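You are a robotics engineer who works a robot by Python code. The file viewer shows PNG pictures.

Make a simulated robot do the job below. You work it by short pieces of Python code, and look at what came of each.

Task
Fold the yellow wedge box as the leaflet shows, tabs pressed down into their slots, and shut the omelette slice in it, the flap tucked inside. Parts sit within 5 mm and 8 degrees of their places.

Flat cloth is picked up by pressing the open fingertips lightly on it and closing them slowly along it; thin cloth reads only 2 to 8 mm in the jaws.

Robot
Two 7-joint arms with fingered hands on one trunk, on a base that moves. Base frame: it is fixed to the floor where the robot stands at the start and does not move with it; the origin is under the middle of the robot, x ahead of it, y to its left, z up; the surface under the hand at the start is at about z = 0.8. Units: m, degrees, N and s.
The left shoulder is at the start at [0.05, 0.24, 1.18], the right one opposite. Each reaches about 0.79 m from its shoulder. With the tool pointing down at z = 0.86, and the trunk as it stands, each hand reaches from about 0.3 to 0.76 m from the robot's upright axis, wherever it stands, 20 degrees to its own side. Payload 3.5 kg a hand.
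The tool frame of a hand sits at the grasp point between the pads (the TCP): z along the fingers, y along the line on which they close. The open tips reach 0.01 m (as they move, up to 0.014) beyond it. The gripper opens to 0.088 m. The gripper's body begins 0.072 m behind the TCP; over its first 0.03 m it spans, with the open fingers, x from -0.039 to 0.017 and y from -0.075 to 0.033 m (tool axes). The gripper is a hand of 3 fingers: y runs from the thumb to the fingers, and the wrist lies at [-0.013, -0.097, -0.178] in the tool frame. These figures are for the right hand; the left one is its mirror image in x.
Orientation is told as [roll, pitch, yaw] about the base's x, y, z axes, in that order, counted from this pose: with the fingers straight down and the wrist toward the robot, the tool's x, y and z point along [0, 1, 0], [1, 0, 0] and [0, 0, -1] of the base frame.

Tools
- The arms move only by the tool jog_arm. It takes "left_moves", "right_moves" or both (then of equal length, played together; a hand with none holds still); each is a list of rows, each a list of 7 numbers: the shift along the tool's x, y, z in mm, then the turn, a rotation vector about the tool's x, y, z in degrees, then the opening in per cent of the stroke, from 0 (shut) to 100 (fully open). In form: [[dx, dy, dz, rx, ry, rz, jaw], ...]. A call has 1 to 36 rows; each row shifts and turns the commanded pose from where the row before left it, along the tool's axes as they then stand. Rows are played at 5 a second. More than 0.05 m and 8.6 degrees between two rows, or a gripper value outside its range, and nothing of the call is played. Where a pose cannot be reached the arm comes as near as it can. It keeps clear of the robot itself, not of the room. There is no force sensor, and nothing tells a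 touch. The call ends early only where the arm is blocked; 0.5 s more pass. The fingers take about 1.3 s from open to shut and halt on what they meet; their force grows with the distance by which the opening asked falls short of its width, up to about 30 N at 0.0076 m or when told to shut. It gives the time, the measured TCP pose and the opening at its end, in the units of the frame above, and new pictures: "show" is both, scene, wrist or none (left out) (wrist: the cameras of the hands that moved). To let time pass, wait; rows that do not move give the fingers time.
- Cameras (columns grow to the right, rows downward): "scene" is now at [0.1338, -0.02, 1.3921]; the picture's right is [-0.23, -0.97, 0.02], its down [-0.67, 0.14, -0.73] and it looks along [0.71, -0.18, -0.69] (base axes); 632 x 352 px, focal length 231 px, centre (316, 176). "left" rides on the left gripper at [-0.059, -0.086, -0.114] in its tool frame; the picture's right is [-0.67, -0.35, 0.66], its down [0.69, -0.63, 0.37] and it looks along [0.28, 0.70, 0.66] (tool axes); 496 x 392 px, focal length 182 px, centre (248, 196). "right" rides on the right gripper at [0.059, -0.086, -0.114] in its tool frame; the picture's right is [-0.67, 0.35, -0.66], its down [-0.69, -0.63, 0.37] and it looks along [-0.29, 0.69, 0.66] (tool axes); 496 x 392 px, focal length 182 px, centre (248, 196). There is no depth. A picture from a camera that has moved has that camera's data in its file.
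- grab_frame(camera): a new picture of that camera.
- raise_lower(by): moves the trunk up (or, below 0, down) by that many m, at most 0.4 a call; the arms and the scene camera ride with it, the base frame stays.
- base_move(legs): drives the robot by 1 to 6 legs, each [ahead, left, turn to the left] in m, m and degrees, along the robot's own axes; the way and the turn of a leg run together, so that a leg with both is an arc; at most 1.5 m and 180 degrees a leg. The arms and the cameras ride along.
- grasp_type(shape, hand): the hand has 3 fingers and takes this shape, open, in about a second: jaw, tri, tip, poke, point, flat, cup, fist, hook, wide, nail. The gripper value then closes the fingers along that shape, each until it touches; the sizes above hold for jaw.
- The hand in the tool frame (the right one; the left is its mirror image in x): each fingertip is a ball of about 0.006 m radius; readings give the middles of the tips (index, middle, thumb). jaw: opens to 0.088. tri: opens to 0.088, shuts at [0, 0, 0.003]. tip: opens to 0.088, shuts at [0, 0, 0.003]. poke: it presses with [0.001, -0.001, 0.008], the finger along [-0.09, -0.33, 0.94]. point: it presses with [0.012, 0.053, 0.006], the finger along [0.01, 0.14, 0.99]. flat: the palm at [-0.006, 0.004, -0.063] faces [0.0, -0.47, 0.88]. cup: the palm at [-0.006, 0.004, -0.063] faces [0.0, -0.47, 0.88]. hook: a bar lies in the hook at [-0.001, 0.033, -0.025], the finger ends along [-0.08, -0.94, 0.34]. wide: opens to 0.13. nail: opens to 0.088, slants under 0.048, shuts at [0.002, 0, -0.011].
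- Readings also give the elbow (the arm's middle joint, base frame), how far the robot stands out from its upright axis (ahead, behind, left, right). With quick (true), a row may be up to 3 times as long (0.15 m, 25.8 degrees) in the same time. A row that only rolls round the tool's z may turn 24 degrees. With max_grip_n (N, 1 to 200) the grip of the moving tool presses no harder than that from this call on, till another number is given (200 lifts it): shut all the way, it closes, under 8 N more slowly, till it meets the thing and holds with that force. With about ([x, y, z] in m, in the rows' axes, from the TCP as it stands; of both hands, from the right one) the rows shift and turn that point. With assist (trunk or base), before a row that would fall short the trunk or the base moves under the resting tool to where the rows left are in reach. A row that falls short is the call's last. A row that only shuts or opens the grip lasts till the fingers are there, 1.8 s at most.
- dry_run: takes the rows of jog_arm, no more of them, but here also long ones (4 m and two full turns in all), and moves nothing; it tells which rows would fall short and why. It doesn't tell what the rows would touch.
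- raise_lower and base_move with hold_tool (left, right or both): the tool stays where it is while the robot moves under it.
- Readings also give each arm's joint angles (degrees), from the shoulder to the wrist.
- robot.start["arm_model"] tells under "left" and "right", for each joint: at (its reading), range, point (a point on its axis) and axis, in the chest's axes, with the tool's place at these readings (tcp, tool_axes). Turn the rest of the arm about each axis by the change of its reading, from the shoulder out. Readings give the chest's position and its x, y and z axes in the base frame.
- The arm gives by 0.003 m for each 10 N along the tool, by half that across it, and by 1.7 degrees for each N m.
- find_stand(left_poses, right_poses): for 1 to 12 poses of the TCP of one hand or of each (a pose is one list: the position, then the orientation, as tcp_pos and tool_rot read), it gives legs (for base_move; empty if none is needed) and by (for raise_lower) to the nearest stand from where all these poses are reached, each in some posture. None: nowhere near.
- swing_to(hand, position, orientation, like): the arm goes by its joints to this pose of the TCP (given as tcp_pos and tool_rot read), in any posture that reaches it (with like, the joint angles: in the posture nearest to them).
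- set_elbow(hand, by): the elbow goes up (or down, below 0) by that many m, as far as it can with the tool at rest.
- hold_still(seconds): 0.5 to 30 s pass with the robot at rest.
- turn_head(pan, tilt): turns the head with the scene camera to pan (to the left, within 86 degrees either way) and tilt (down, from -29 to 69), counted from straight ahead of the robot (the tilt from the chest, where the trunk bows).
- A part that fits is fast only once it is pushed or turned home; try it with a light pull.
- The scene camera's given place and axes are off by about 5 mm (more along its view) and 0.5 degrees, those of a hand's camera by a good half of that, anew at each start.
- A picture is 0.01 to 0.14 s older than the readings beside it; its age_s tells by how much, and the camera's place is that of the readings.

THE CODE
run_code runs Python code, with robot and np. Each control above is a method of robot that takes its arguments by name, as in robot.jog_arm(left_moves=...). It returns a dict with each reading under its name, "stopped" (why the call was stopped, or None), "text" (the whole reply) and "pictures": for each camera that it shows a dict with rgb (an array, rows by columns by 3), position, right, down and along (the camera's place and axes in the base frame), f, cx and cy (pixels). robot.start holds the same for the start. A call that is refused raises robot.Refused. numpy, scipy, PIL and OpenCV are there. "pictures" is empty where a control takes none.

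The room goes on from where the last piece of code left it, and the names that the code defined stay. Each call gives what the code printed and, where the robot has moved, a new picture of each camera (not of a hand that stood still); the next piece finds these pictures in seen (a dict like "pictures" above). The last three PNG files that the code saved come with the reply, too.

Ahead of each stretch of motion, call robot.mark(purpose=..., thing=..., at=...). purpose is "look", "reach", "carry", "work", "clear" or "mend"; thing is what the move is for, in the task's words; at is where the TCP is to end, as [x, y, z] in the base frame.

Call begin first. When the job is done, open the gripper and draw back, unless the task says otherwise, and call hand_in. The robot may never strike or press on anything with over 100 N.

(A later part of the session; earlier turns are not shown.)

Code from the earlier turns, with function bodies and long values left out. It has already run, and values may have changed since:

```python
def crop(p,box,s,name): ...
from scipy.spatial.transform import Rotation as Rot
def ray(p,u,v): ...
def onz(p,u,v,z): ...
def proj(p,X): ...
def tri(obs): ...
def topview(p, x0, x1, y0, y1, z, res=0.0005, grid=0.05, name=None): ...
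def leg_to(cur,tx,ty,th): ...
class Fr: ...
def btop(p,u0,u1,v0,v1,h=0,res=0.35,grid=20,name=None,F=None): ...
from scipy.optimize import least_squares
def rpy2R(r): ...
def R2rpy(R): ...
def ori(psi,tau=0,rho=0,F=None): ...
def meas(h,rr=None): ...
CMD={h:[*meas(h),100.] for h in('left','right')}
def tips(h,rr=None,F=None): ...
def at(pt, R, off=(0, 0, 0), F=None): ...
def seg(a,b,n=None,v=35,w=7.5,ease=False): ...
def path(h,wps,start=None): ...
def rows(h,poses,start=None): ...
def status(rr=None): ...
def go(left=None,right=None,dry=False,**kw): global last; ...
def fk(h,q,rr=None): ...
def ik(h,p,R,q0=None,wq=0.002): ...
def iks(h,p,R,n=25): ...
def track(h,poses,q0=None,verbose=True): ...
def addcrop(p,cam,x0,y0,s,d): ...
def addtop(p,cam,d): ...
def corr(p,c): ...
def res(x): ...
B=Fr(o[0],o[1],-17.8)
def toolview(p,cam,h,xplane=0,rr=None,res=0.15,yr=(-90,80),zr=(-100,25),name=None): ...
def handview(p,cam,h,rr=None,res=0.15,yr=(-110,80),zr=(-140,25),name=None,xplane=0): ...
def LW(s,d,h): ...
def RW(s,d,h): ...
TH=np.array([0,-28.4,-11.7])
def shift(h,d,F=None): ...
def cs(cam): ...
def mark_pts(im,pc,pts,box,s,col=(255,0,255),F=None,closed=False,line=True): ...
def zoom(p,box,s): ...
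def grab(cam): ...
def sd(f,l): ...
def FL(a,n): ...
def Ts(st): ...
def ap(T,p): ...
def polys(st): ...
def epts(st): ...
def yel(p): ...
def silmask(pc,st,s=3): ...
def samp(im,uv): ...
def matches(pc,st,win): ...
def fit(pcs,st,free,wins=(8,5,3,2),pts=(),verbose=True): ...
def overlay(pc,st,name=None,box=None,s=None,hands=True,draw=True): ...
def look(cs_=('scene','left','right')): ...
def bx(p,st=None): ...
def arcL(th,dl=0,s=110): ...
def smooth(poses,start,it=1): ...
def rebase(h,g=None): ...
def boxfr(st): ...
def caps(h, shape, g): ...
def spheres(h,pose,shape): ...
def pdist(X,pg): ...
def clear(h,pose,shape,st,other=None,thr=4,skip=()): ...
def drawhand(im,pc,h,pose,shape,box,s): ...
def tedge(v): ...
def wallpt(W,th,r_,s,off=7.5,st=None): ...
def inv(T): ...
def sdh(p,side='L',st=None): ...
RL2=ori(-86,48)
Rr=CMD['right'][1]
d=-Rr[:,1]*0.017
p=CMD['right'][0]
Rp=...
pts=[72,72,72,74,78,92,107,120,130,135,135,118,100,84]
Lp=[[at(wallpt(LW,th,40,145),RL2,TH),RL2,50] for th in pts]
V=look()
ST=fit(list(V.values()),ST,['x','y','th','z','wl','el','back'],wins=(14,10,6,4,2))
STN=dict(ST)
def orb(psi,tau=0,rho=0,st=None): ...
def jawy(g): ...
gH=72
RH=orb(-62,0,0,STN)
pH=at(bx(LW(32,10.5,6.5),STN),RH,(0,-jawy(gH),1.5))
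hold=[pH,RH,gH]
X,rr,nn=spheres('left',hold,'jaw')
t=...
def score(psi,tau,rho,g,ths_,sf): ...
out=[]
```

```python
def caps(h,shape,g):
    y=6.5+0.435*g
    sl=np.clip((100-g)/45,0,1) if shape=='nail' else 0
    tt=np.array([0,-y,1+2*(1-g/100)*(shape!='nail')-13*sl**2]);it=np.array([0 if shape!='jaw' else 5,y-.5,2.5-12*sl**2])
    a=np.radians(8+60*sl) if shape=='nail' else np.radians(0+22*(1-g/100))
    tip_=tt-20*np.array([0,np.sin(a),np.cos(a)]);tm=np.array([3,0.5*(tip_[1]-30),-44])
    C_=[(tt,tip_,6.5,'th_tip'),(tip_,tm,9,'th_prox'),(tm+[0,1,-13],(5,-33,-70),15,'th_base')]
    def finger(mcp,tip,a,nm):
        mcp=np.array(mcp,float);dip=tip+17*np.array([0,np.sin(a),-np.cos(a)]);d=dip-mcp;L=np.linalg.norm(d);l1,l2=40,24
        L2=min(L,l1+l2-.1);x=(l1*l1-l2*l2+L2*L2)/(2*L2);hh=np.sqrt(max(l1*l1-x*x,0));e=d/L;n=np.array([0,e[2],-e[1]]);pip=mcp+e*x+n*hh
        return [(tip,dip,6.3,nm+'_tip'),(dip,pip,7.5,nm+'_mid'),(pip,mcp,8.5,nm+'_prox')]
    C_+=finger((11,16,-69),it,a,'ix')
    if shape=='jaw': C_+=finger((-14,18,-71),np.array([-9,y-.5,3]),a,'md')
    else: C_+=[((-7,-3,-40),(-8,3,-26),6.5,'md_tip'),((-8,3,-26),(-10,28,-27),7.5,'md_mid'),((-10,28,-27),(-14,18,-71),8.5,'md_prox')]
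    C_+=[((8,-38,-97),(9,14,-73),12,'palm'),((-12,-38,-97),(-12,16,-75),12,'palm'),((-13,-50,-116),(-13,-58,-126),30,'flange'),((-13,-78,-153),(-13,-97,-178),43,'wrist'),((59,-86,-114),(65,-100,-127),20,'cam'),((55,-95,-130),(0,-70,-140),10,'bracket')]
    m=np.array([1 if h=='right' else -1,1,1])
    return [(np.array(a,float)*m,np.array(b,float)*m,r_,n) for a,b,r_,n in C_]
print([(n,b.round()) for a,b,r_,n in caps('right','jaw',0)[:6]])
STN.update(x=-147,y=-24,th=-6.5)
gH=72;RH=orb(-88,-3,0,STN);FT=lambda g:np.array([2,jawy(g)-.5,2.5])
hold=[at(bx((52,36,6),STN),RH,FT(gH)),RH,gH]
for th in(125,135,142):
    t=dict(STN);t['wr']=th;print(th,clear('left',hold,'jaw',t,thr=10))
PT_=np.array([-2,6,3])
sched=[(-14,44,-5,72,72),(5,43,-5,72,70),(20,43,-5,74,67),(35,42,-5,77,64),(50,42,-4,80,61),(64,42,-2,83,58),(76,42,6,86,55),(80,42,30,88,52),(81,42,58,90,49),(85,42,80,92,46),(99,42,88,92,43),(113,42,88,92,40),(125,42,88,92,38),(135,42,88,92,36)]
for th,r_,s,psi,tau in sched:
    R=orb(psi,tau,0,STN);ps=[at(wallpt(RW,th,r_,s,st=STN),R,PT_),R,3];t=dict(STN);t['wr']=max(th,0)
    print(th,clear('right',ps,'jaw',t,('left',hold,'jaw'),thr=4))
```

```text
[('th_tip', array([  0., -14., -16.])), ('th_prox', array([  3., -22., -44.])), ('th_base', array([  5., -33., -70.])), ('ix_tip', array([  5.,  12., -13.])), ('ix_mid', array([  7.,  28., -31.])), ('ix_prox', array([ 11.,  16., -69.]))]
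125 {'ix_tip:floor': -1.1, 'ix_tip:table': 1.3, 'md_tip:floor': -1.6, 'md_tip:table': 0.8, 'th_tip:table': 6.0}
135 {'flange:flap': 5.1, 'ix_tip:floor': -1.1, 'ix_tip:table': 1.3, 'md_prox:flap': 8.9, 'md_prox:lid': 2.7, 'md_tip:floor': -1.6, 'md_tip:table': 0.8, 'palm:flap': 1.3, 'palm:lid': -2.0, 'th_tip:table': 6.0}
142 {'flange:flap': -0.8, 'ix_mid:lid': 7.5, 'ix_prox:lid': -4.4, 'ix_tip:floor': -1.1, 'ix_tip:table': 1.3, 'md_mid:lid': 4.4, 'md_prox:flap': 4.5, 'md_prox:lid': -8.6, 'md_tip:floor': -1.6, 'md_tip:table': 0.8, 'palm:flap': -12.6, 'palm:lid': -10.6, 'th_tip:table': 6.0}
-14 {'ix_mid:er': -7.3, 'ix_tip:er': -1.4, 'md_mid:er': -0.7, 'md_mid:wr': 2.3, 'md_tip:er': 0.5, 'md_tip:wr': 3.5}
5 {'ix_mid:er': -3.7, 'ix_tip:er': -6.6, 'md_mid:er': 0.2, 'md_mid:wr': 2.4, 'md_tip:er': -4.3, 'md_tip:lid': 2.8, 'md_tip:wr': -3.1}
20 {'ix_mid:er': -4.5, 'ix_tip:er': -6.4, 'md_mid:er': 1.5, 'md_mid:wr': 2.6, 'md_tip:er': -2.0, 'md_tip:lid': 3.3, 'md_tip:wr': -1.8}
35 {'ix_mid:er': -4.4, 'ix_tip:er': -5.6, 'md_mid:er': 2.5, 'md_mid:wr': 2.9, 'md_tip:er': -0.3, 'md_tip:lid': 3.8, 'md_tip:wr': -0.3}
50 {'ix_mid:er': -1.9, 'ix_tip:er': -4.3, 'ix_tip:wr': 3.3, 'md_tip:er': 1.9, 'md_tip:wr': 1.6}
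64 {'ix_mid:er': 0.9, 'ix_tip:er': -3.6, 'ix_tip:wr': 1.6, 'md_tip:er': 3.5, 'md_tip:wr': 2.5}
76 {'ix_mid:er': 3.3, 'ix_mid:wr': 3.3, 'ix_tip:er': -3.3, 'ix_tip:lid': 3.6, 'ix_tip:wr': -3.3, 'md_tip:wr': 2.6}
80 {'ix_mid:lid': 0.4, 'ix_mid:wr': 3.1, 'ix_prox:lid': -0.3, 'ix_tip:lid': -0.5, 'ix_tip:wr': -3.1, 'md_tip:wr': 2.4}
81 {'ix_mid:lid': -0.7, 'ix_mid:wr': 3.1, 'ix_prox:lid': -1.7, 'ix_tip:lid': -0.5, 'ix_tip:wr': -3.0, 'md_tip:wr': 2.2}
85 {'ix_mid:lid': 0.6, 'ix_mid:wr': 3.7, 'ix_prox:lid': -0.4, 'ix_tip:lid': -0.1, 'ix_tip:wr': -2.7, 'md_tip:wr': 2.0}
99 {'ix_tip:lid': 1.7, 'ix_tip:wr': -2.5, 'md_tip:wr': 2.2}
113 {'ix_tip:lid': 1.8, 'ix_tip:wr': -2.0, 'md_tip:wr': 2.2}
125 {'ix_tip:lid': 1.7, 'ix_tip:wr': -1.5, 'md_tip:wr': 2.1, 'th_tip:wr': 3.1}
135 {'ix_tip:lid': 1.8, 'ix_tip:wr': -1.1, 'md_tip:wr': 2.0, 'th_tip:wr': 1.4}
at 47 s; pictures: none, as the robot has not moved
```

```python
def carry(pose,s0,s1,t=1.0):
    st=dict(s0)
    for k in('x','y','th'): st[k]=s0[k]+(s1[k]-s0[k])*t
    loc=ap(inv(Ts(s0)['floor']),B.l(pose[0]));Rz=Rot.from_euler('z',st['th']-s0['th'],degrees=True).as_matrix()
    return [B.w(bx(loc,st)),Rz@pose[1],pose[2]]
STN.update(x=-149,y=-24,th=-7)
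Rp=[carry(CMD['right'],ST,STN,t) for t in(0.1,0.3,0.55,0.8,0.95,1.0)]
Rs=orb(74,45,0,STN)
Rp+=smooth(path('right',[(Rp[-1][0]+[0,0,0.025],Rp[-1][1],100,dict(n=2)),(at(bx((0,-150,62),STN),Rs),Rs,100,dict(n=7))],start=Rp[-1]),Rp[-1])
RH=orb(-88,-3,0,STN)
Lp=smooth(path('left',[(shift('left',(-10,25,30)),orb(-88,34,0,STN),55,dict(n=3)),(at(bx((49,39,72),STN),RH,FT(gH)),RH,80,dict(n=9))]),CMD['left'])
for i,(a,b) in enumerate(zip(Lp+[Lp[-1]]*3,Rp)):
    c=clear('left',a,'nail',STN if i>3 else ST,('right',b,'nail'),thr=6);c2=clear('right',b,'nail',STN,thr=6) if i>6 else ''
    if c or c2: print(i,c,c2)
rr=go(left=Lp,right=Rp,dry=True)
if 'every row' in rr['text']:
    robot.mark(purpose='work',thing='yellow wedge box blank (turn its right corner over the edge)',at=Rp[5][0].round(4).tolist())
    go(left=Lp[:6],right=Rp[:6])
    robot.mark(purpose='reach',thing='right wall and box floor',at=Rp[-1][0].round(4).tolist())
    go(left=Lp[6:],right=Rp[6:])
    last=robot.grasp_type(shape='jaw',hand='left');last=robot.grasp_type(shape='jaw',hand='right')
    CMD['left'][2]=CMD['right'][2]=100;status()
    V=look();ST=fit(list(V.values()),STN,['x','y','th','z','wl','el','back','wr'],wins=(12,8,5,3,2))
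    overlay(V['scene'],ST,'a.png');overlay(V['right'],ST,'b.png');overlay(V['left'],ST,'c.png')
```

```text
15 rows; every row is in reach
left fingertips at the last pose, as now bent (base frame): [[0.391, -0.333, 0.886], [0.409, -0.31, 0.917], [0.413, -0.281, 0.89]]
right fingertips at the last pose, as now bent (base frame): [[0.292, -0.467, 0.896], [0.255, -0.523, 0.889], [0.245, -0.521, 0.826]]
t 48.7 stopped None
left tcp [-41.3  25.9  80.4] err [-0.9  3.1  0.3] rot err [-0.1 -0.3  0.1] open 0.0565 q [42.7, 31.1, -39.2, 92.1, 113.0, -71.8, -36.4]
   tips [[-44.0, -4.2, 99.0], [-33.1, 43.1, 115.9], [-38.7, 60.4, 74.2]] tool [[0.0, 0.0349, -0.0061], [0.0069, -0.0035, -0.0396], [-0.0003, -0.0345, -0.0071]]
right tcp [-74.8 -86.3   7.9] err [ 1.6 -1.9  2.4] rot err [-0.4  0.1  0.4] open 0.0792 q [25.3, 38.9, -35.7, 112.4, 73.2, -76.6, 7.4]
   tips [[-51.6, -41.4, 7.3], [-69.8, -92.5, 47.7], [-96.6, -128.0, 8.2]] tool [[0.0, 0.0506, 0.0002], [-0.0074, -0.0034, -0.0398], [0.0002, -0.047, 0.0]]
t 51.9 stopped None
left tcp [-98.6  48.4  75.9] err [-4.2  2.4 -0.7] rot err [-0.  -0.4 -0. ] open 0.0704 q [52.1, 38.5, -53.7, 109.9, 97.5, -81.0, -2.9]
   tips [[-102.4, 8.5, 70.6], [-91.8, 49.2, 115.7], [-95.3, 90.3, 76.7]] tool [[-0.0004, 0.0403, 0.0032], [0.0069, -0.0035, -0.0396], [-0.0004, -0.0421, 0.0014]]
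right tcp [-166.5 -173.1   63.2] err [ 0.8 -0.2  1.1] rot err [ 0.2 -0.  -0. ] open 0.0861 q [-15.6, 40.8, -3.3, 116.0, 135.8, -61.3, -71.0]
   tips [[-152.6, -140.7, 96.0], [-171.6, -204.2, 88.8], [-180.3, -204.3, 26.6]] tool [[-0.0001, 0.0481, 0.0019], [-0.0074, -0.0034, -0.0398], [0.0005, -0.05, 0.0016]]
t 53.8 stopped None
left tcp [-98.6  48.4  75.9] err [-4.2  2.4 -0.7] rot err [-0.  -0.4 -0. ] open 0.0806 q [52.1, 38.5, -53.7, 109.9, 97.5, -81.0, -2.9]
   tips [[-107.6, -0.6, 71.0], [-93.8, -1.6, 70.3], [-94.7, 98.8, 77.2]] tool [[-0.0048, 0.0497, 0.0023], [0.0091, 0.0496, 0.0031], [-0.0006, -0.0506, 0.0013]]
right tcp [-166.6 -173.2   63.2] err [ 0.7 -0.3  1.1] rot err [ 0.2 -0.  -0. ] open 0.0853 q [-15.6, 40.8, -3.3, 116.0, 135.8, -61.3, -71.0]
   tips [[-156.9, -138.4, 96.8], [-145.2, -146.5, 92.8], [-180.4, -204.3, 26.6]] tool [[0.0047, 0.0491, 0.0017], [-0.0092, 0.0442, 0.0025], [0.0005, -0.05, 0.0016]]
{'x': -150.5, 'y': -24.5, 'th': -3.7, 'z': -1.8, 'wl': 84.9, 'el': 1.0, 'back': -0.4, 'wr': 0.7} n [185, 139, 167] med 0.39
a.png (262, 158, 440, 329) 5
b.png (61, 121, 345, 392) 3
c.png (160, 71, 424, 284) 4
at 55 s; pictures: scene, right, left, a.png, b.png, c.png
```

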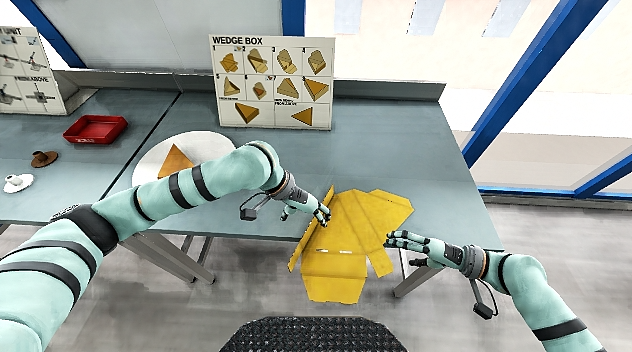

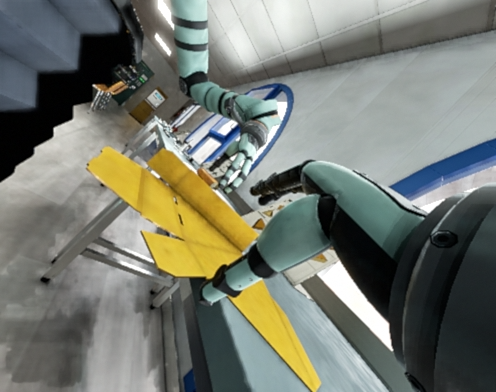

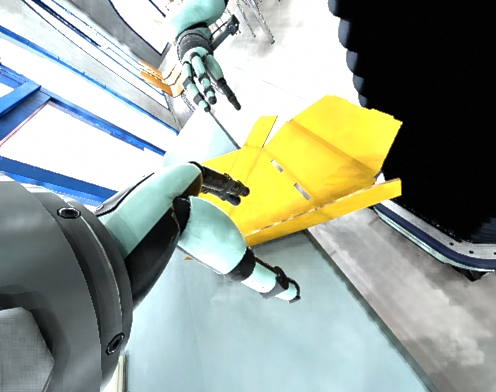

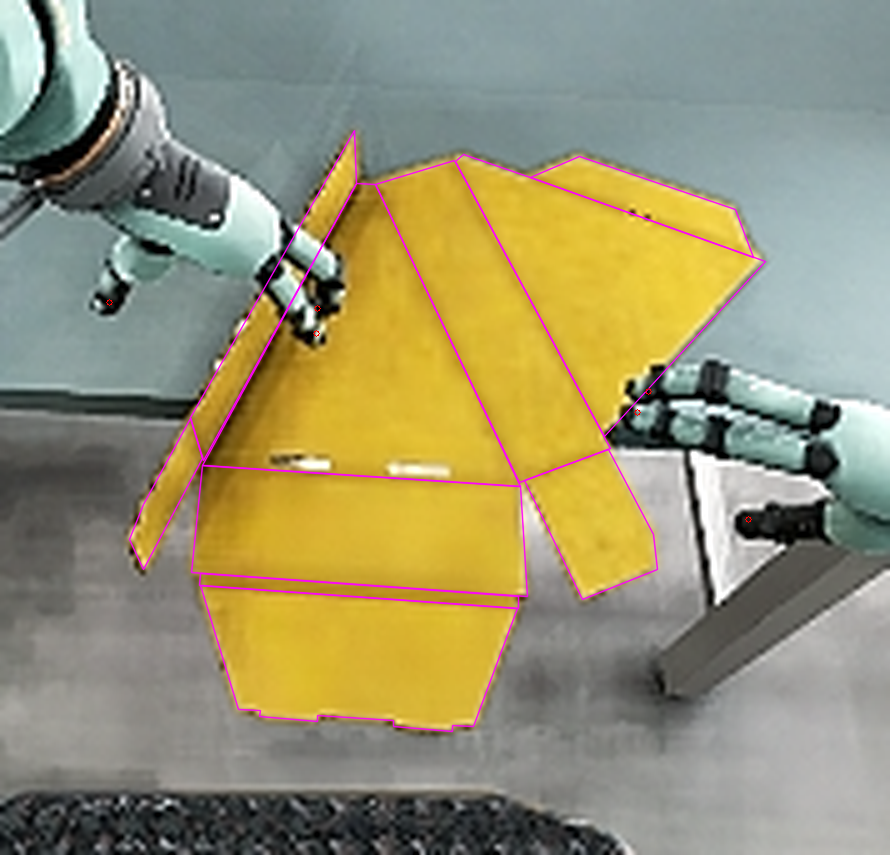

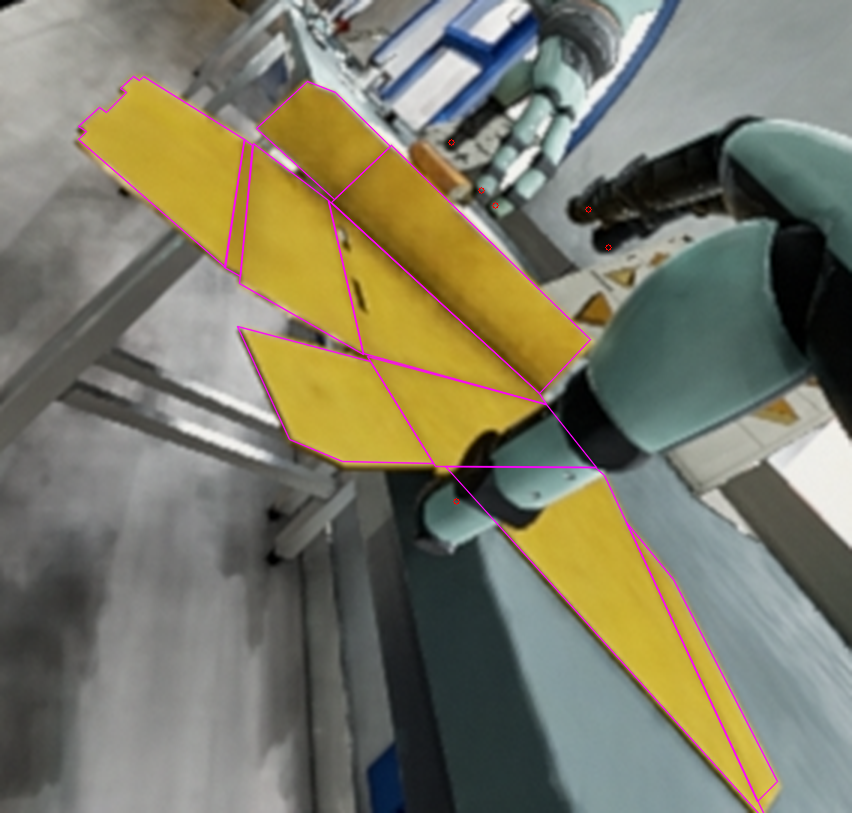

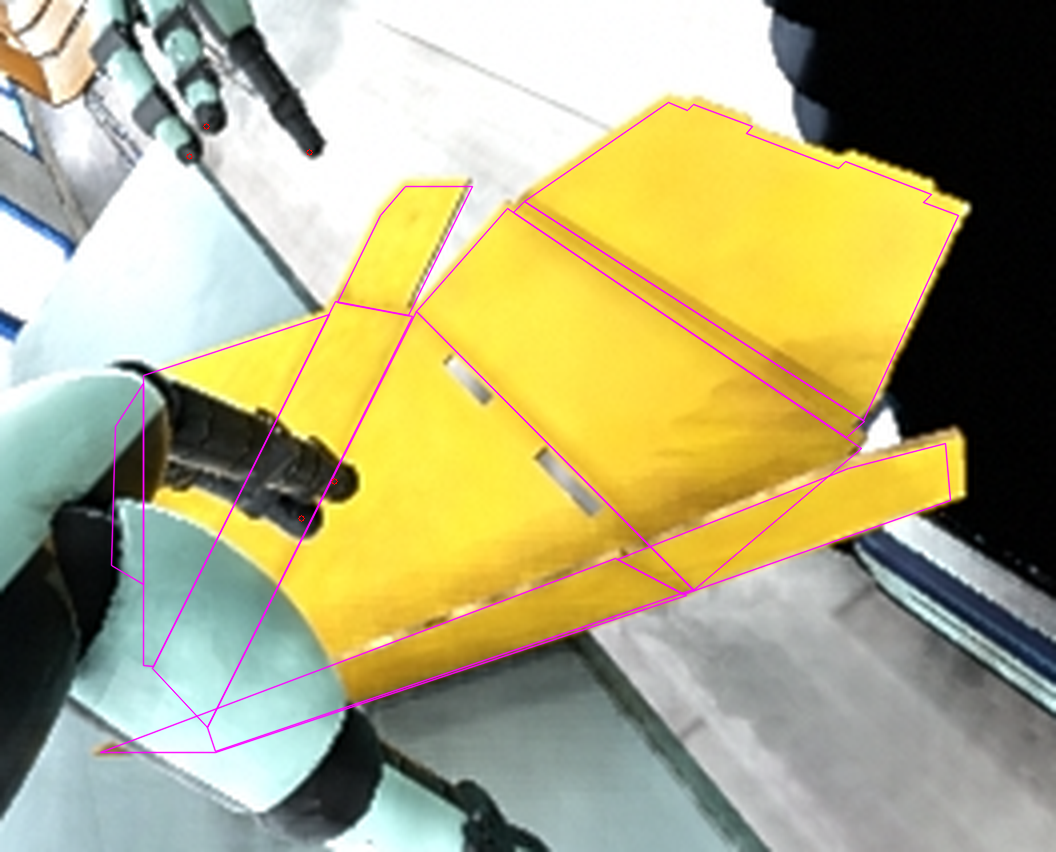

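```python
def camoff(pc,st,wins=(5,3,2),prior=2.0):
    d=np.zeros(3)
    for win in wins:
        q=dict(pc);q['position']=pc['position']+B.R@d/1000
        m=matches(q,st,win)
        if len(m)<8: return np.zeros(3)
        i=np.array([a[0] for a in m]);uv=np.array([a[1] for a in m]);n=np.array([a[2] for a in m]);Pw,_=epts(st)
        def f(x):
            q=dict(pc);q['position']=pc['position']+B.R@x/1000
            return np.r_[((proj(q,B.w(Pw[i]))-uv)*n).sum(1),x/prior]
        d=least_squares(f,d,loss='cauchy',f_scale=0.8).x
    return d
def moved(pc,d):
    q=dict(pc);q['position']=pc['position']+B.R@np.asarray(d)/1000;return q
def fitall(V,st,free,wins=(10,6,4,2),pts=()):
    st=fit(list(V.values()),st,free,wins=wins,pts=pts,verbose=False);off={c:np.zeros(3) for c in V}
    for it in range(3):
        for c in V: off[c]=camoff(V[c],st)
        mu=np.mean(list(off.values()),0);off={c:o-mu for c,o in off.items()}
        st=fit([moved(V[c],off[c]) for c in V],st,free,wins=(3,2),pts=pts,verbose=it==2)
    print({c:o.round(1).tolist() for c,o in off.items()})
    return st,off
ST['z']=-0.5
ST,OFF=fitall(V,ST,['x','y','th','wl','el','back','wr'])
def sync(h,k=1.0,axes=(1,1,1)):
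    e=B.l(meas(h)[0])+OFF.get(h,0)-B.l(CMD[h][0]);CMD[h][0]=CMD[h][0]+B.R@(e*k*np.array(axes))/1000;print('sync',h,e.round(1))
sync('left');sync('right')
RH=orb(-88,-3)
hp=lambda h:at(bx((50,38,h))+[0,0,0.5],RH,FT(gH))
Lp=path('left',[(hp(18),RH,gH,dict(n=5)),(hp(8),RH,gH,dict(n=2)),(hp(2.5),RH,gH,dict(n=2))])
R1_=orb(72,70)
Rp=smooth(path('right',[(at(bx(RW(-18,78,15)),orb(72,62),PT_),orb(72,62),30,dict(n=4)),(at(bx(RW(-18,70,-24)),R1_,PT_),R1_,3,dict(n=4)),(at(bx(RW(-18,70,-24)),R1_,PT_),R1_,3,dict(n=1))]),CMD['right'])
for i,(a,b) in enumerate(zip(Lp,Rp)): print(i,clear('left',a,'jaw',ST,thr=5),clear('right',b,'jaw',ST,thr=6))
rr=go(left=Lp,right=Rp,dry=True)
```

```text
{'x': -151.2, 'y': -24.3, 'th': -3.5, 'wl': 85.6, 'el': 0.8, 'back': 0.2, 'wr': 0.8} n [184, 148, 168] med 0.27
{'scene': [-0.0, -0.2, 0.2], 'left': [0.5, -2.0, -1.8], 'right': [-0.5, 2.3, 1.6]}
sync left [-3.6  0.4 -2.5]
sync right [0.2 2.  2.7]
0 {} {}
1 {} {}
2 {} {}
3 {} {}
4 {} {}
5 {} {'md_tip:table': 1.5}
6 {'ix_tip:floor': 1.4, 'ix_tip:table': 3.2, 'md_tip:floor': 0.9, 'md_tip:table': 2.7} {'md_mid:table': 4.7, 'md_tip:table': 2.0}
7 {'ix_tip:floor': -1.4, 'ix_tip:table': 0.4, 'md_tip:floor': -1.8, 'md_tip:table': -0.0} {'md_mid:table': 5.5, 'md_tip:table': 3.0}
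8 {'ix_tip:floor': -4.1, 'ix_tip:table': -2.3, 'md_tip:floor': -4.6, 'md_tip:table': -2.8, 'th_tip:table': 2.4} {'md_mid:table': 5.7, 'md_tip:table': 3.2}
9 rows; every row is in reach
left fingertips at the last pose, as now bent (base frame): [[0.381, -0.35, 0.805], [0.394, -0.356, 0.804], [0.418, -0.259, 0.812]]
right fingertips at the last pose, as now bent (base frame): [[0.289, -0.491, 0.814], [0.301, -0.499, 0.814], [0.27, -0.521, 0.722]]
at 57 s; pictures: scene
```

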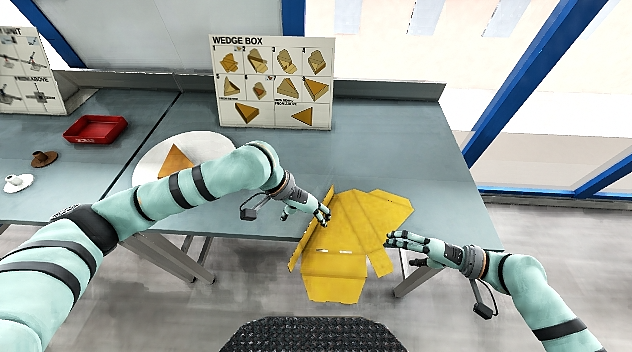

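```python
Rp=smooth(path('right',[(at(bx(RW(-25,78,15)),orb(72,62),PT_),orb(72,62),30,dict(n=4)),(at(bx(RW(-22,70,-24)),R1_,PT_),R1_,3,dict(n=4)),(at(bx(RW(-22,70,-24)),R1_,PT_),R1_,3,dict(n=1))]),CMD['right'])
robot.mark(purpose='reach',thing='box floor (left hand) and right wall (right hand)',at=Rp[-1][0].round(4).tolist())
go(left=Lp,right=Rp)
V=look();ST,OFF=fitall(V,ST,['x','y','th','wl','wr'])
print(sdh(tips('left')).round(1),sdh(tips('right'),'R').round(1))
overlay(V['scene'],ST,'a.png');overlay(V['right'],ST,'b.png',box=(0,60,400,392));overlay(V['left'],ST,'c.png');
```

```text
t 59.9 stopped None
left tcp [-98.5  46.6  13.4] err [ 1.5 -1.2  6.5] rot err [-0.5  0.  -0.3] open 0.0622 q [45.1, 35.0, -55.5, 103.7, 88.6, -74.6, -8.5]
   tips [[-105.0, 9.3, 8.2], [-90.6, 9.6, 8.9], [-97.4, 84.5, 13.4]] tool [[-0.0053, 0.0377, 0.0036], [0.0091, 0.0369, 0.0029], [-0.0001, -0.0379, 0.0017]]
right tcp [-155.3 -184.1  -32.1] err [-0.9 -2.5 -3. ] rot err [-0.   0.2 -0.2] open 0.0025 q [-2.3, 17.2, 5.9, 68.9, 164.3, -110.0, -81.9]
   tips [[-157.7, -177.3, -26.8], [-144.8, -182.1, -26.2], [-156.1, -184.1, -41.7]] tool [[0.0048, 0.0068, 0.0033], [-0.009, 0.0076, 0.0034], [0.0007, -0.0091, 0.003]]
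{'x': -152.2, 'y': -24.0, 'th': -3.2, 'wl': 85.3, 'wr': 0.8} n [187, 127, 49] med 0.24
{'scene': [-0.7, 0.3, 0.4], 'left': [-0.6, -0.5, -0.6], 'right': [1.3, 0.2, 0.2]}
[[ 56.9 -23.9   8.7]
 [ 69.7 -17.2   9.4]
 [ 30.2  46.8  13.9]] [[-28.2  67.4 -26.3]
 [-17.6  76.3 -25.7]
 [-29.   74.4 -41.2]]
a.png (262, 159, 439, 329) 5
b.png (0, 60, 400, 392) 2
c.png (110, 25, 436, 276) 3
at 60 s; pictures: scene, right, left, a.png, b.png, c.png
```

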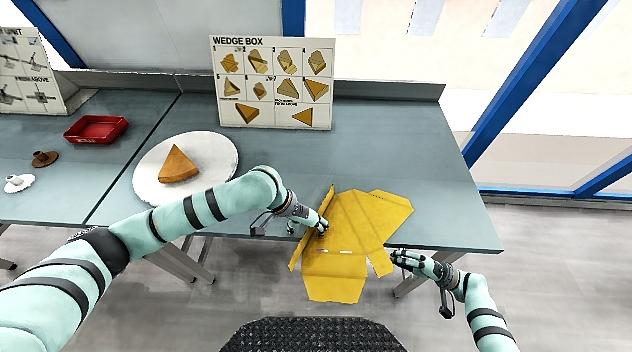

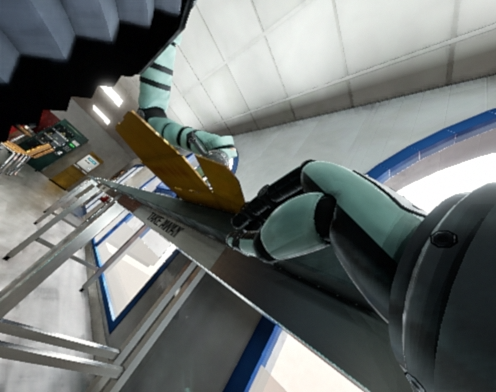

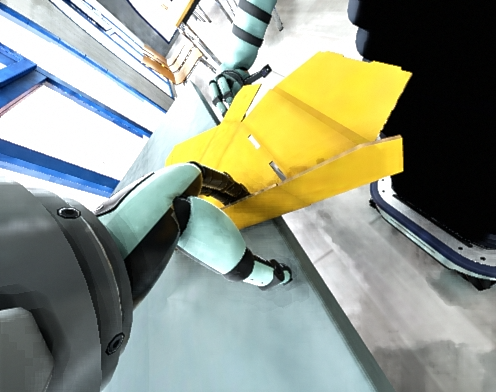

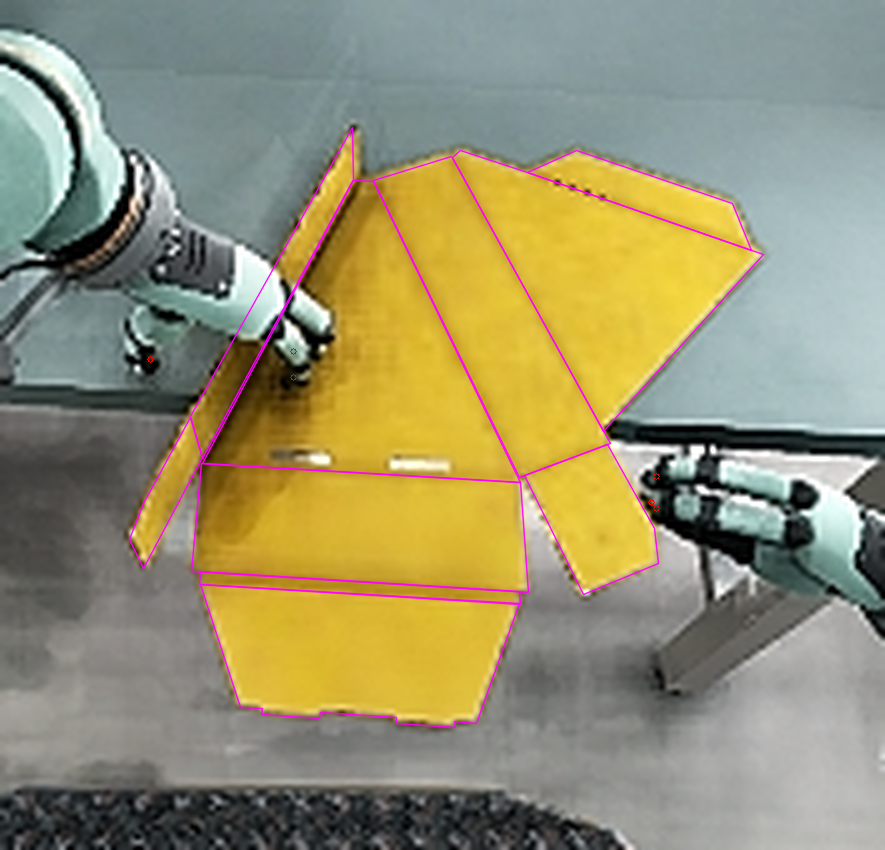

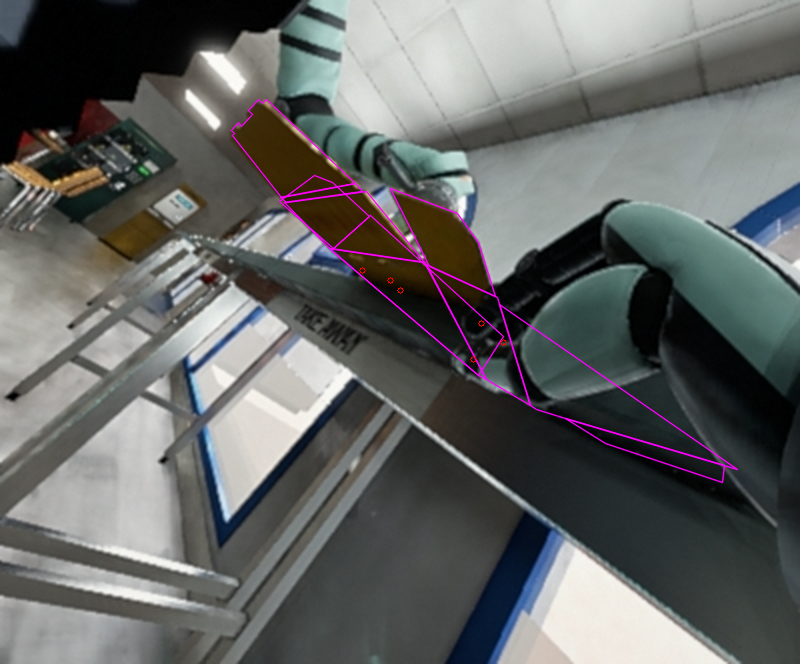

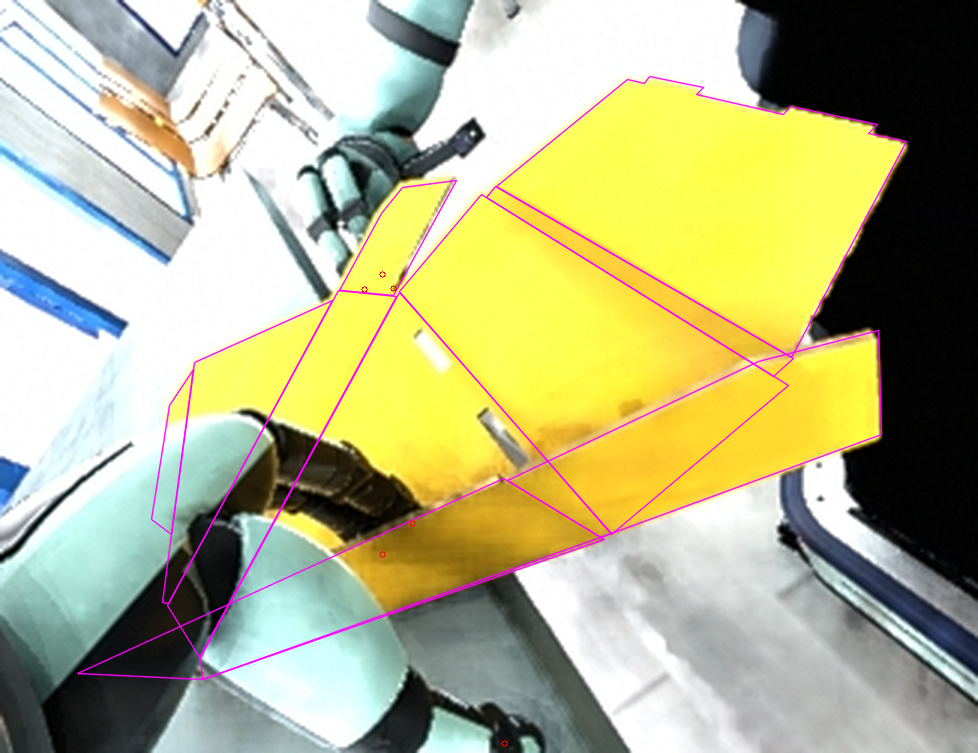

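```python
CMD['right'][0]=CMD['right'][0]-B.R@np.array([0.2,2.0,2.7])/1000
Rp=[[at(bx(RW(-15,58,-23)),orb(72,70),PT_),orb(72,70),3],[at(bx(RW(-8,46,-20)),orb(72,70),PT_),orb(72,70),3]]
sched=[(-6,44,-7,73,69),(8,44,-6,74,68),(22,43,-5,76,66),(36,42,-3,78,63),(50,42,-2,81,60),(64,42,0,84,57),(76,42,8,87,54),(80,42,34,89,51),(81,42,64,91,48),(84,42,88,92,45),(96,42,96,92,43),(109,42,96,92,41),(121,42,96,92,39),(130,42,96,92,37),(135,42,96,92,36),(135,42,96,92,36),(118,42,96,92,38),(98,42,96,92,40),(78,42,96,92,42),(66,44,96,92,42)]
for th,r_,s,psi,tau in sched:
    R=orb(psi,tau);Rp.append([at(wallpt(RW,th,r_,s),R,PT_),R,3])
Lnow=[*meas('left'),gH]
for ps,th in zip(Rp,[0,0]+[a[0] for a in sched]):
    t=dict(ST);t['wr']=max(th,0);c=clear('right',ps,'jaw',t,('left',Lnow,'jaw'),thr=5);print(th,{k:v for k,v in c.items() if 'table' in k or 'hand' in k or not(k[:2] in('ix','md'))})
t=dict(ST);t['wr']=135;print(clear('left',Lnow,'jaw',t,thr=6))
go(right=Rp,dry=True);
```

```text
0 {}
0 {'md_tip:table': 4.4}
-6 {'md_tip:table': 4.7}
8 {'md_tip:table': 3.1}
22 {'wrist:table': 1.4}
36 {'wrist:table': -1.7}
50 {'wrist:table': 2.3}
64 {}
76 {}
80 {}
81 {}
84 {}
96 {}
109 {}
121 {'th_tip:wr': 3.7}
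130 {'th_tip:wr': 2.2}
135 {'th_tip:wr': 1.4}
135 {'th_tip:wr': 1.4}
118 {'th_tip:wr': 4.6}
98 {}
78 {}
66 {'palm:lid': 4.2}
{'ix_tip:floor': 2.7, 'ix_tip:table': 4.5, 'md_prox:flap': 5.4, 'md_prox:lid': 0.6, 'md_tip:floor': 2.2, 'md_tip:table': 4.0, 'palm:flap': -1.7, 'palm:lid': -4.1}
22 rows; every row is in reach
right fingertips at the last pose, as now bent (base frame): [[0.393, -0.451, 0.838], [0.406, -0.456, 0.838], [0.393, -0.464, 0.828]]
at 60 s; pictures: scene
```

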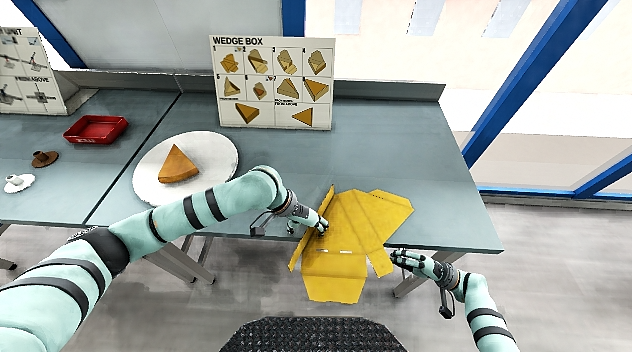

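```python
Rp=Rp[:2]
sched=[(-6,44,-7,71,69),(8,44,-7,70,67),(22,43,-5,70,64),(36,42,-3,72,60),(50,42,-2,76,57),(64,42,0,82,55),(76,42,8,87,52),(80,42,34,89,50),(81,42,64,91,48),(84,42,88,92,45),(96,42,96,92,43),(109,42,96,92,41),(121,42,96,92,39),(129,42,96,92,37),(133,42,96,92,36),(133,42,96,92,36),(118,42,96,92,38),(98,42,96,92,40),(78,42,96,92,42),(68,44,96,92,42)]
for th,r_,s,psi,tau in sched:
    R=orb(psi,tau);Rp.append([at(wallpt(RW,th,r_,s),R,PT_),R,3])
m=99
for ps,th in zip(Rp,[0,0]+[a[0] for a in sched]):
    t=dict(ST);t['wr']=max(th,0);c=clear('right',ps,'jaw',t,thr=15);m=min([m]+[v for k,v in c.items() if k in('wrist:table','cam:table','flange:table')])
print(m)
rr=go(right=Rp,dry=True)
if m>8 and 'every row' in rr['text']:
    robot.mark(purpose='work',thing='right wall of the box (with the lid)',at=Rp[16][0].round(4).tolist())
    go(right=Rp)
    V=look();ST.update(wr=80)
    ST,OFF=fitall(V,ST,['x','y','th','wl','wr','lid','er','el','flap'],wins=(16,12,8,5,3))
    print(sdh(tips('left')).round(1),sdh(tips('right'),'R').round(1))
    overlay(V['scene'],ST,'a.png');overlay(V['right'],ST,'b.png');overlay(V['left'],ST,'c.png');
```

```text
14.5
22 rows; every row is in reach
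right fingertips at the last pose, as now bent (base frame): [[0.392, -0.449, 0.838], [0.405, -0.455, 0.839], [0.393, -0.463, 0.828]]
t 64.6 stopped None
left tcp [-98.5  47.4  13.5] err [ 1.5 -0.4  6.6] rot err [-0.5 -0.1 -0.2] open 0.061 q [45.1, 35.2, -55.5, 104.2, 88.3, -74.6, -8.2]
   tips [[-105.4, 11.4, 10.0], [-91.0, 9.6, 8.8], [-97.6, 86.7, 12.9]] tool [[-0.0059, 0.0363, 0.0019], [0.0086, 0.0378, 0.0031], [-0.0003, -0.0392, 0.0023]]
right tcp [-57.8 -98.8  35.4] err [ 0.4  1.1 -0.3] rot err [-0.2  0.1  0.1] open 0.0018 q [18.8, 22.4, -5.7, 83.6, 131.4, -97.8, -54.5]
   tips [[-61.9, -90.0, 37.9], [-48.3, -90.8, 37.3], [-58.6, -103.6, 27.1]] tool [[0.0043, 0.0082, 0.004], [-0.0093, 0.0074, 0.004], [0.0007, -0.0091, 0.003]]
{'x': -152.4, 'y': -22.1, 'th': -5.4, 'wl': 73.0, 'wr': 89.5, 'lid': -1.9, 'er': 1.0, 'el': 1.1, 'flap': -4.8} n [187, 145, 110] med 0.24
{'scene': [0.2, -0.1, 0.2], 'left': [0.1, -1.4, -1.6], 'right': [-0.3, 1.5, 1.4]}
[[ 54.6 -22.8  10.5]
 [ 68.2 -17.6   9.3]
 [ 25.5  47.   13.4]] [[ 94.7  17.6  38.4]
 [107.4  22.5  37.8]
 [ 93.7  31.5  27.6]]
a.png (258, 149, 405, 330) 5
b.png (0, 0, 389, 295) 2
c.png (0, 11, 441, 280) 2
at 65 s; pictures: scene, right, a.png, b.png, c.png
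```

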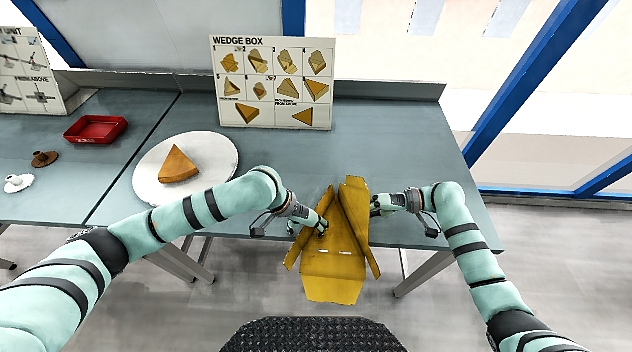

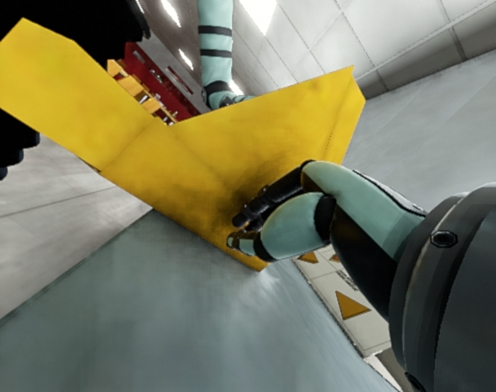

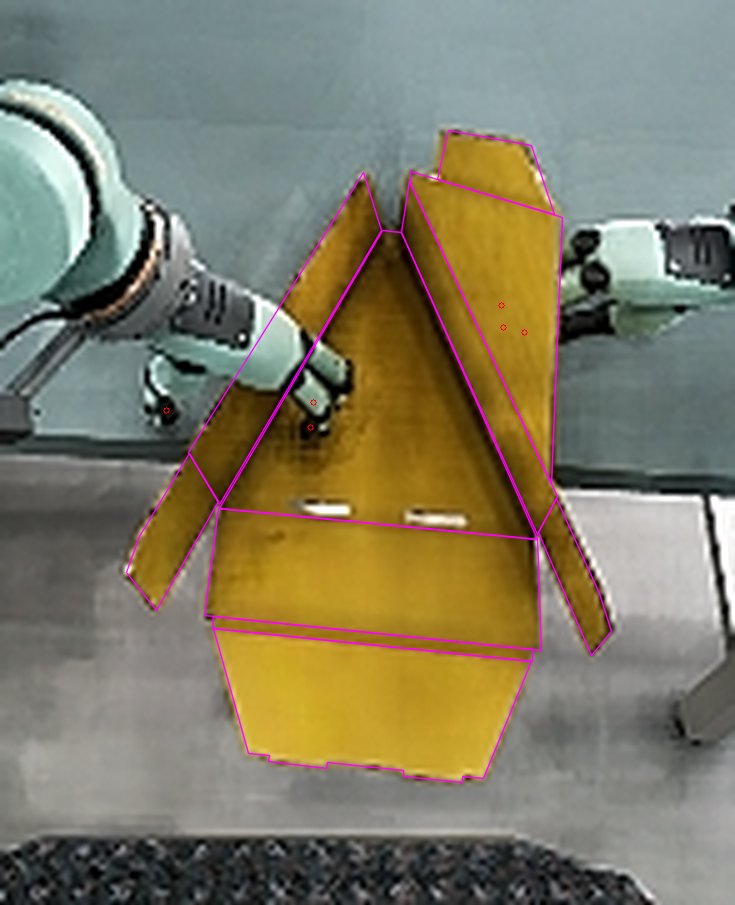

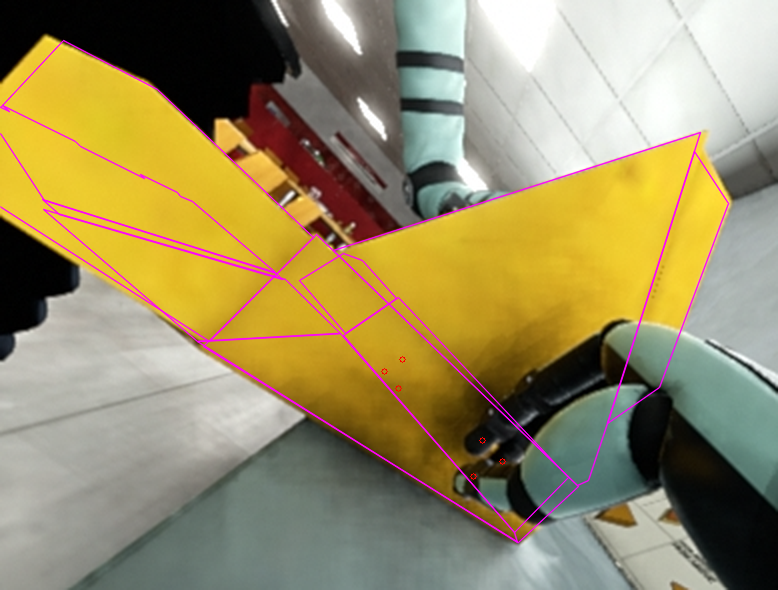

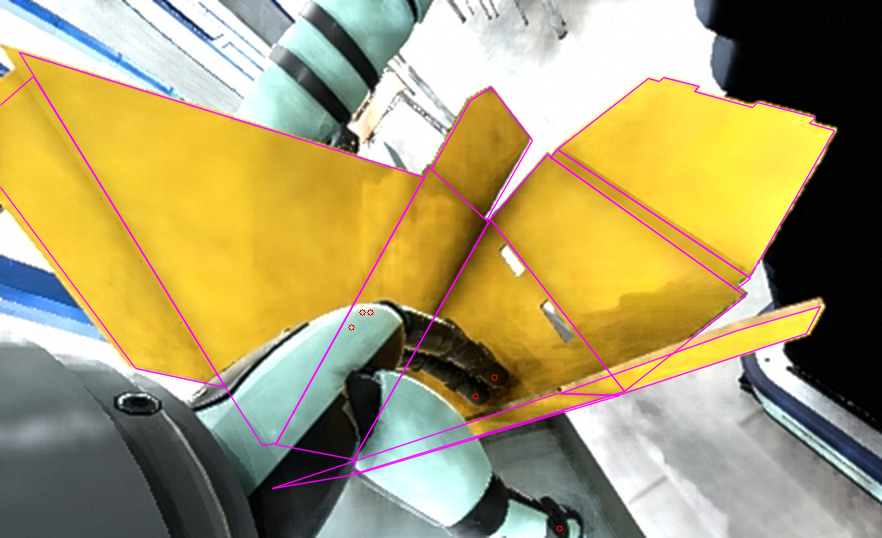

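```python
CMD['left'][0]=CMD['left'][0]+B.R@np.array([1.5,-0.4,2.0])/1000   # undo part of the camera-based shift
ST.update(lid=0,flap=0,wr=88.5)
SL=122
def pinchL(st,h,g,d=0.5,tau=-15,s=SL):
    R=orb(-113.2,tau,0,st);return [at(bx(LW(s,d,h),st),R,(0,0,3)),R,g]
STN=dict(ST);STN.update(x=-38,y=-25,th=20,wl=90)
Lp=path('left',[(shift('left',(0,0,10)),CMD['left'][1],66,dict(n=1)),(*pinchL(ST,17,48,4,-8,100),dict(n=3)),(*pinchL(ST,13,36,3,-13),dict(n=2)),(*pinchL(ST,10,0,0.5),dict(n=4)),(*pinchL(ST,5.5,0),dict(n=2))])
Lp[:7]=smooth(Lp[:7],CMD['left'])
Re=orb(42,24,0,STN)
Rp=smooth(path('right',[(shift('right',(0,-40,12)),orb(85,36),3,dict(n=3)),(at(bx(RW(-40,34,38),STN),Re,PT_),Re,3,dict(n=7))]),CMD['right'])
for i,a in enumerate(Lp): print(i,clear('left',a,'jaw',ST,thr=4),clear('right',Rp[min(i,9)],'jaw',ST,thr=6))
t=dict(ST);t['wl']=90;print(clear('left',Lp[-1],'jaw',t,thr=12))
ts=np.linspace(0,1,13)[1:];ts=ts*ts*(3-2*ts)
Lc=[carry(Lp[-1],ST,STN,t) for t in ts]
for t in ts[::2]:
    st=dict(STN)
    for k in('x','y','th'): st[k]=ST[k]+(STN[k]-ST[k])*t
    print(clear('right',Rp[-1],'jaw',st,thr=12),end='')
go(left=Lp+Lc,right=Rp,dry=True);
```

```text
0 {} {}
1 {} {}
2 {} {}
3 {} {}
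4 {'ix_tip:floor': 4.0, 'md_tip:floor': 3.5, 'th_prox:wl': 2.0} {}
5 {'ix_tip:floor': 1.8, 'ix_tip:table': 3.6, 'md_tip:floor': 1.3, 'md_tip:table': 3.1, 'th_prox:wl': -1.9} {}
6 {'ix_tip:floor': 1.5, 'ix_tip:table': 3.3, 'md_tip:floor': 1.0, 'md_tip:table': 2.8, 'th_prox:wl': -5.5, 'th_tip:wl': 1.8} {}
7 {'ix_tip:floor': 1.5, 'ix_tip:table': 3.3, 'md_tip:floor': 1.1, 'md_tip:table': 2.9, 'th_prox:wl': -9.0, 'th_tip:wl': -1.4} {}
8 {'ix_tip:floor': 1.7, 'ix_tip:table': 3.5, 'ix_tip:wl': 3.7, 'md_tip:floor': 1.2, 'md_tip:table': 3.0, 'md_tip:wl': 3.4, 'th_prox:wl': -9.4, 'th_tip:wl': -4.6} {}
9 {'ix_tip:floor': 1.8, 'ix_tip:table': 3.6, 'ix_tip:wl': 0.7, 'md_tip:floor': 1.3, 'md_tip:table': 3.1, 'md_tip:wl': 0.4, 'th_prox:wl': -9.4, 'th_tip:wl': -6.9} {}
10 {'ix_tip:floor': -0.4, 'ix_tip:table': 1.4, 'ix_tip:wl': 0.0, 'md_tip:floor': -0.9, 'md_tip:table': 0.9, 'md_tip:wl': -0.2, 'th_prox:wl': -9.6, 'th_tip:table': 3.9, 'th_tip:wl': -7.1} {}
11 {'ix_tip:floor': -2.7, 'ix_tip:table': -0.9, 'ix_tip:wl': -0.6, 'md_tip:floor': -3.2, 'md_tip:table': -1.4, 'md_tip:wl': -0.9, 'th_prox:wl': -8.9, 'th_tip:floor': 2.8, 'th_tip:table': 1.7, 'th_tip:wl': -6.4} {}
{'ix_mid:floor': 9.7, 'ix_mid:table': 11.5, 'ix_mid:wl': 7.4, 'ix_tip:floor': -2.7, 'ix_tip:table': -0.9, 'ix_tip:wl': -1.7, 'md_mid:floor': 9.2, 'md_mid:table': 11.0, 'md_mid:wl': 7.2, 'md_tip:floor': -3.2, 'md_tip:table': -1.4, 'md_tip:wl': -1.8, 'th_base:wl': 2.2, 'th_prox:wl': -0.6, 'th_tip:floor': 2.8, 'th_tip:table': 1.7, 'th_tip:wl': -0.5}
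{}{}{}{}{}{}24 rows; every row is in reach
left fingertips at the last pose, as now bent (base frame): [[0.533, -0.388, 0.797], [0.546, -0.394, 0.796], [0.564, -0.321, 0.818]]
right fingertips at the last pose, as now bent (base frame): [[0.417, -0.515, 0.838], [0.426, -0.525, 0.838], [0.409, -0.53, 0.832]]
at 65 s; pictures: scene
```

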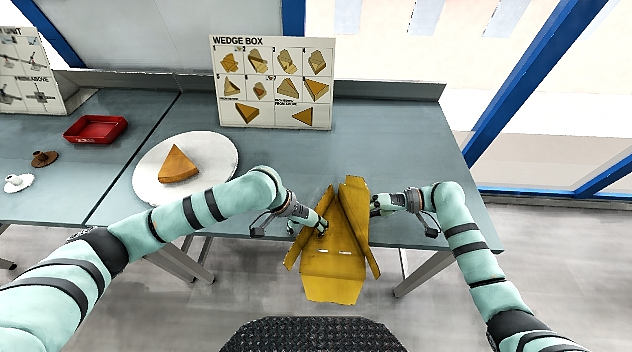

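```python
robot.mark(purpose='reach',thing='left wall of the box (to hold it upright)',at=Lp[-1][0].round(4).tolist())
go(left=Lp,right=Rp,max_grip_n=18)
V=look();ST.update(wl=86)
ST,OFF=fitall(V,ST,['x','y','th','wl','wr','er','el','ry'],wins=(12,8,5,3))
print(sdh(tips('left')).round(1),sdh(tips('right'),'R').round(1))
overlay(V['scene'],ST,'a.png');overlay(V['right'],ST,'b.png');overlay(V['left'],ST,'c.png');
```

```text
Traceback (most recent call last):
  File "code41", line 3, in <module>
    go(left=Lp,right=Rp,max_grip_n=18)
    ~~^^^^^^^^^^^^^^^^^^^^^^^^^^^^^^^^
  File "code7", line 58, in go
    rr=robot.jog_arm(**a,**kw);last=rr
Refused: row 2 steps farther than a row can; nothing moved
at 65 s; pictures: scene
```

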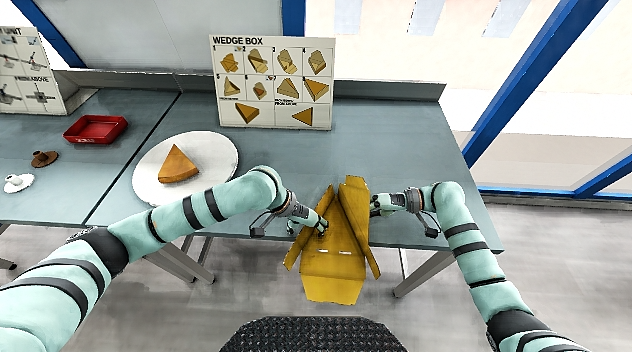

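```python
_go=go
def go(left=None,right=None,dry=False,**kw):
    n=max(len(left or []),len(right or []));PP={h:list(ps)+[ps[-1]]*(n-len(ps)) for h,ps in(('left',left),('right',right)) if ps}
    out={h:[] for h in PP};cur={h:CMD[h] for h in PP}
    for i in range(n):
        k=1
        for h in PP:
            a,b=cur[h],PP[h][i]
            k=max(k,int(np.ceil(np.linalg.norm(b[0]-a[0])/0.049)),int(np.ceil(np.degrees(Rot.from_matrix(a[1].T@b[1]).magnitude())/8.5)))
        for h in PP: out[h]+=seg(cur[h],PP[h][i],n=k);cur[h]=PP[h][i]
    return _go(out.get('left'),out.get('right'),dry=dry,**kw)
Lp=path('left',[(shift('left',(0,0,10)),CMD['left'][1],66,dict(n=1)),(*pinchL(ST,17,48,4,-8,104),dict(n=4)),(*pinchL(ST,13,36,3,-13),dict(n=2)),(*pinchL(ST,10,0,0.5),dict(n=4)),(*pinchL(ST,5.5,0),dict(n=2))])
Lp[:8]=smooth(Lp[:8],CMD['left'])
ST['wl']=73
go(left=Lp,right=Rp,max_grip_n=18)
V=look();ST.update(wl=86)
ST,OFF=fitall(V,ST,['x','y','th','wl','wr','er','el','ry'],wins=(12,8,5,3))
print(sdh(tips('left')).round(1),sdh(tips('right'),'R').round(1))
overlay(V['scene'],ST,'a.png');overlay(V['right'],ST,'b.png');overlay(V['left'],ST,'c.png');
```

```text
t 68.1 stopped None
left tcp [-35.9  -1.9  11. ] err [-0.4 -0.9  3.1] rot err [-0.1  0.   0.2] open 0.0012 q [63.8, 18.1, -62.4, 73.6, 103.9, -89.8, -32.1]
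   tips [[-41.7, -1.8, 8.1], [-29.2, -8.8, 7.3], [-33.1, 4.5, 10.7]] tool [[-0.0052, 0.0033, 0.0021], [0.0092, 0.0037, 0.0028], [-0.0006, -0.0066, 0.0021]]
right tcp [ -19.5 -159.5   39.1] err [-0.4 -2.8  1.3] rot err [-0.  0.  0.] open 0.0017 q [13.3, 25.6, -1.3, 100.9, 97.7, -79.6, -32.8]
   tips [[-19.0, -149.5, 38.8], [-7.4, -156.5, 38.5], [-23.5, -165.5, 32.7]] tool [[0.0043, 0.0082, 0.004], [-0.0093, 0.0074, 0.004], [0.0007, -0.0091, 0.003]]
{'x': -148.6, 'y': -23.4, 'th': -4.6, 'wl': 93.4, 'wr': 87.0, 'er': 1.2, 'el': 0.8, 'ry': -0.1} n [172, 120, 125] med 0.23
{'scene': [0.7, -0.4, -0.6], 'left': [-1.0, -1.4, -0.4], 'right': [0.3, 1.8, 1.0]}
[[113.9  -5.8   8.4]
 [128.3  -6.1   7.6]
 [118.7   3.8  10.9]] [[112.1  86.1  38.9]
 [120.9  96.5  38.6]
 [102.7  99.9  32.8]]
a.png (264, 148, 406, 328) 5
b.png (0, 0, 369, 213) 3
c.png (0, 0, 496, 311) 2
at 68 s; pictures: scene, right, left, a.png, b.png, c.png
```

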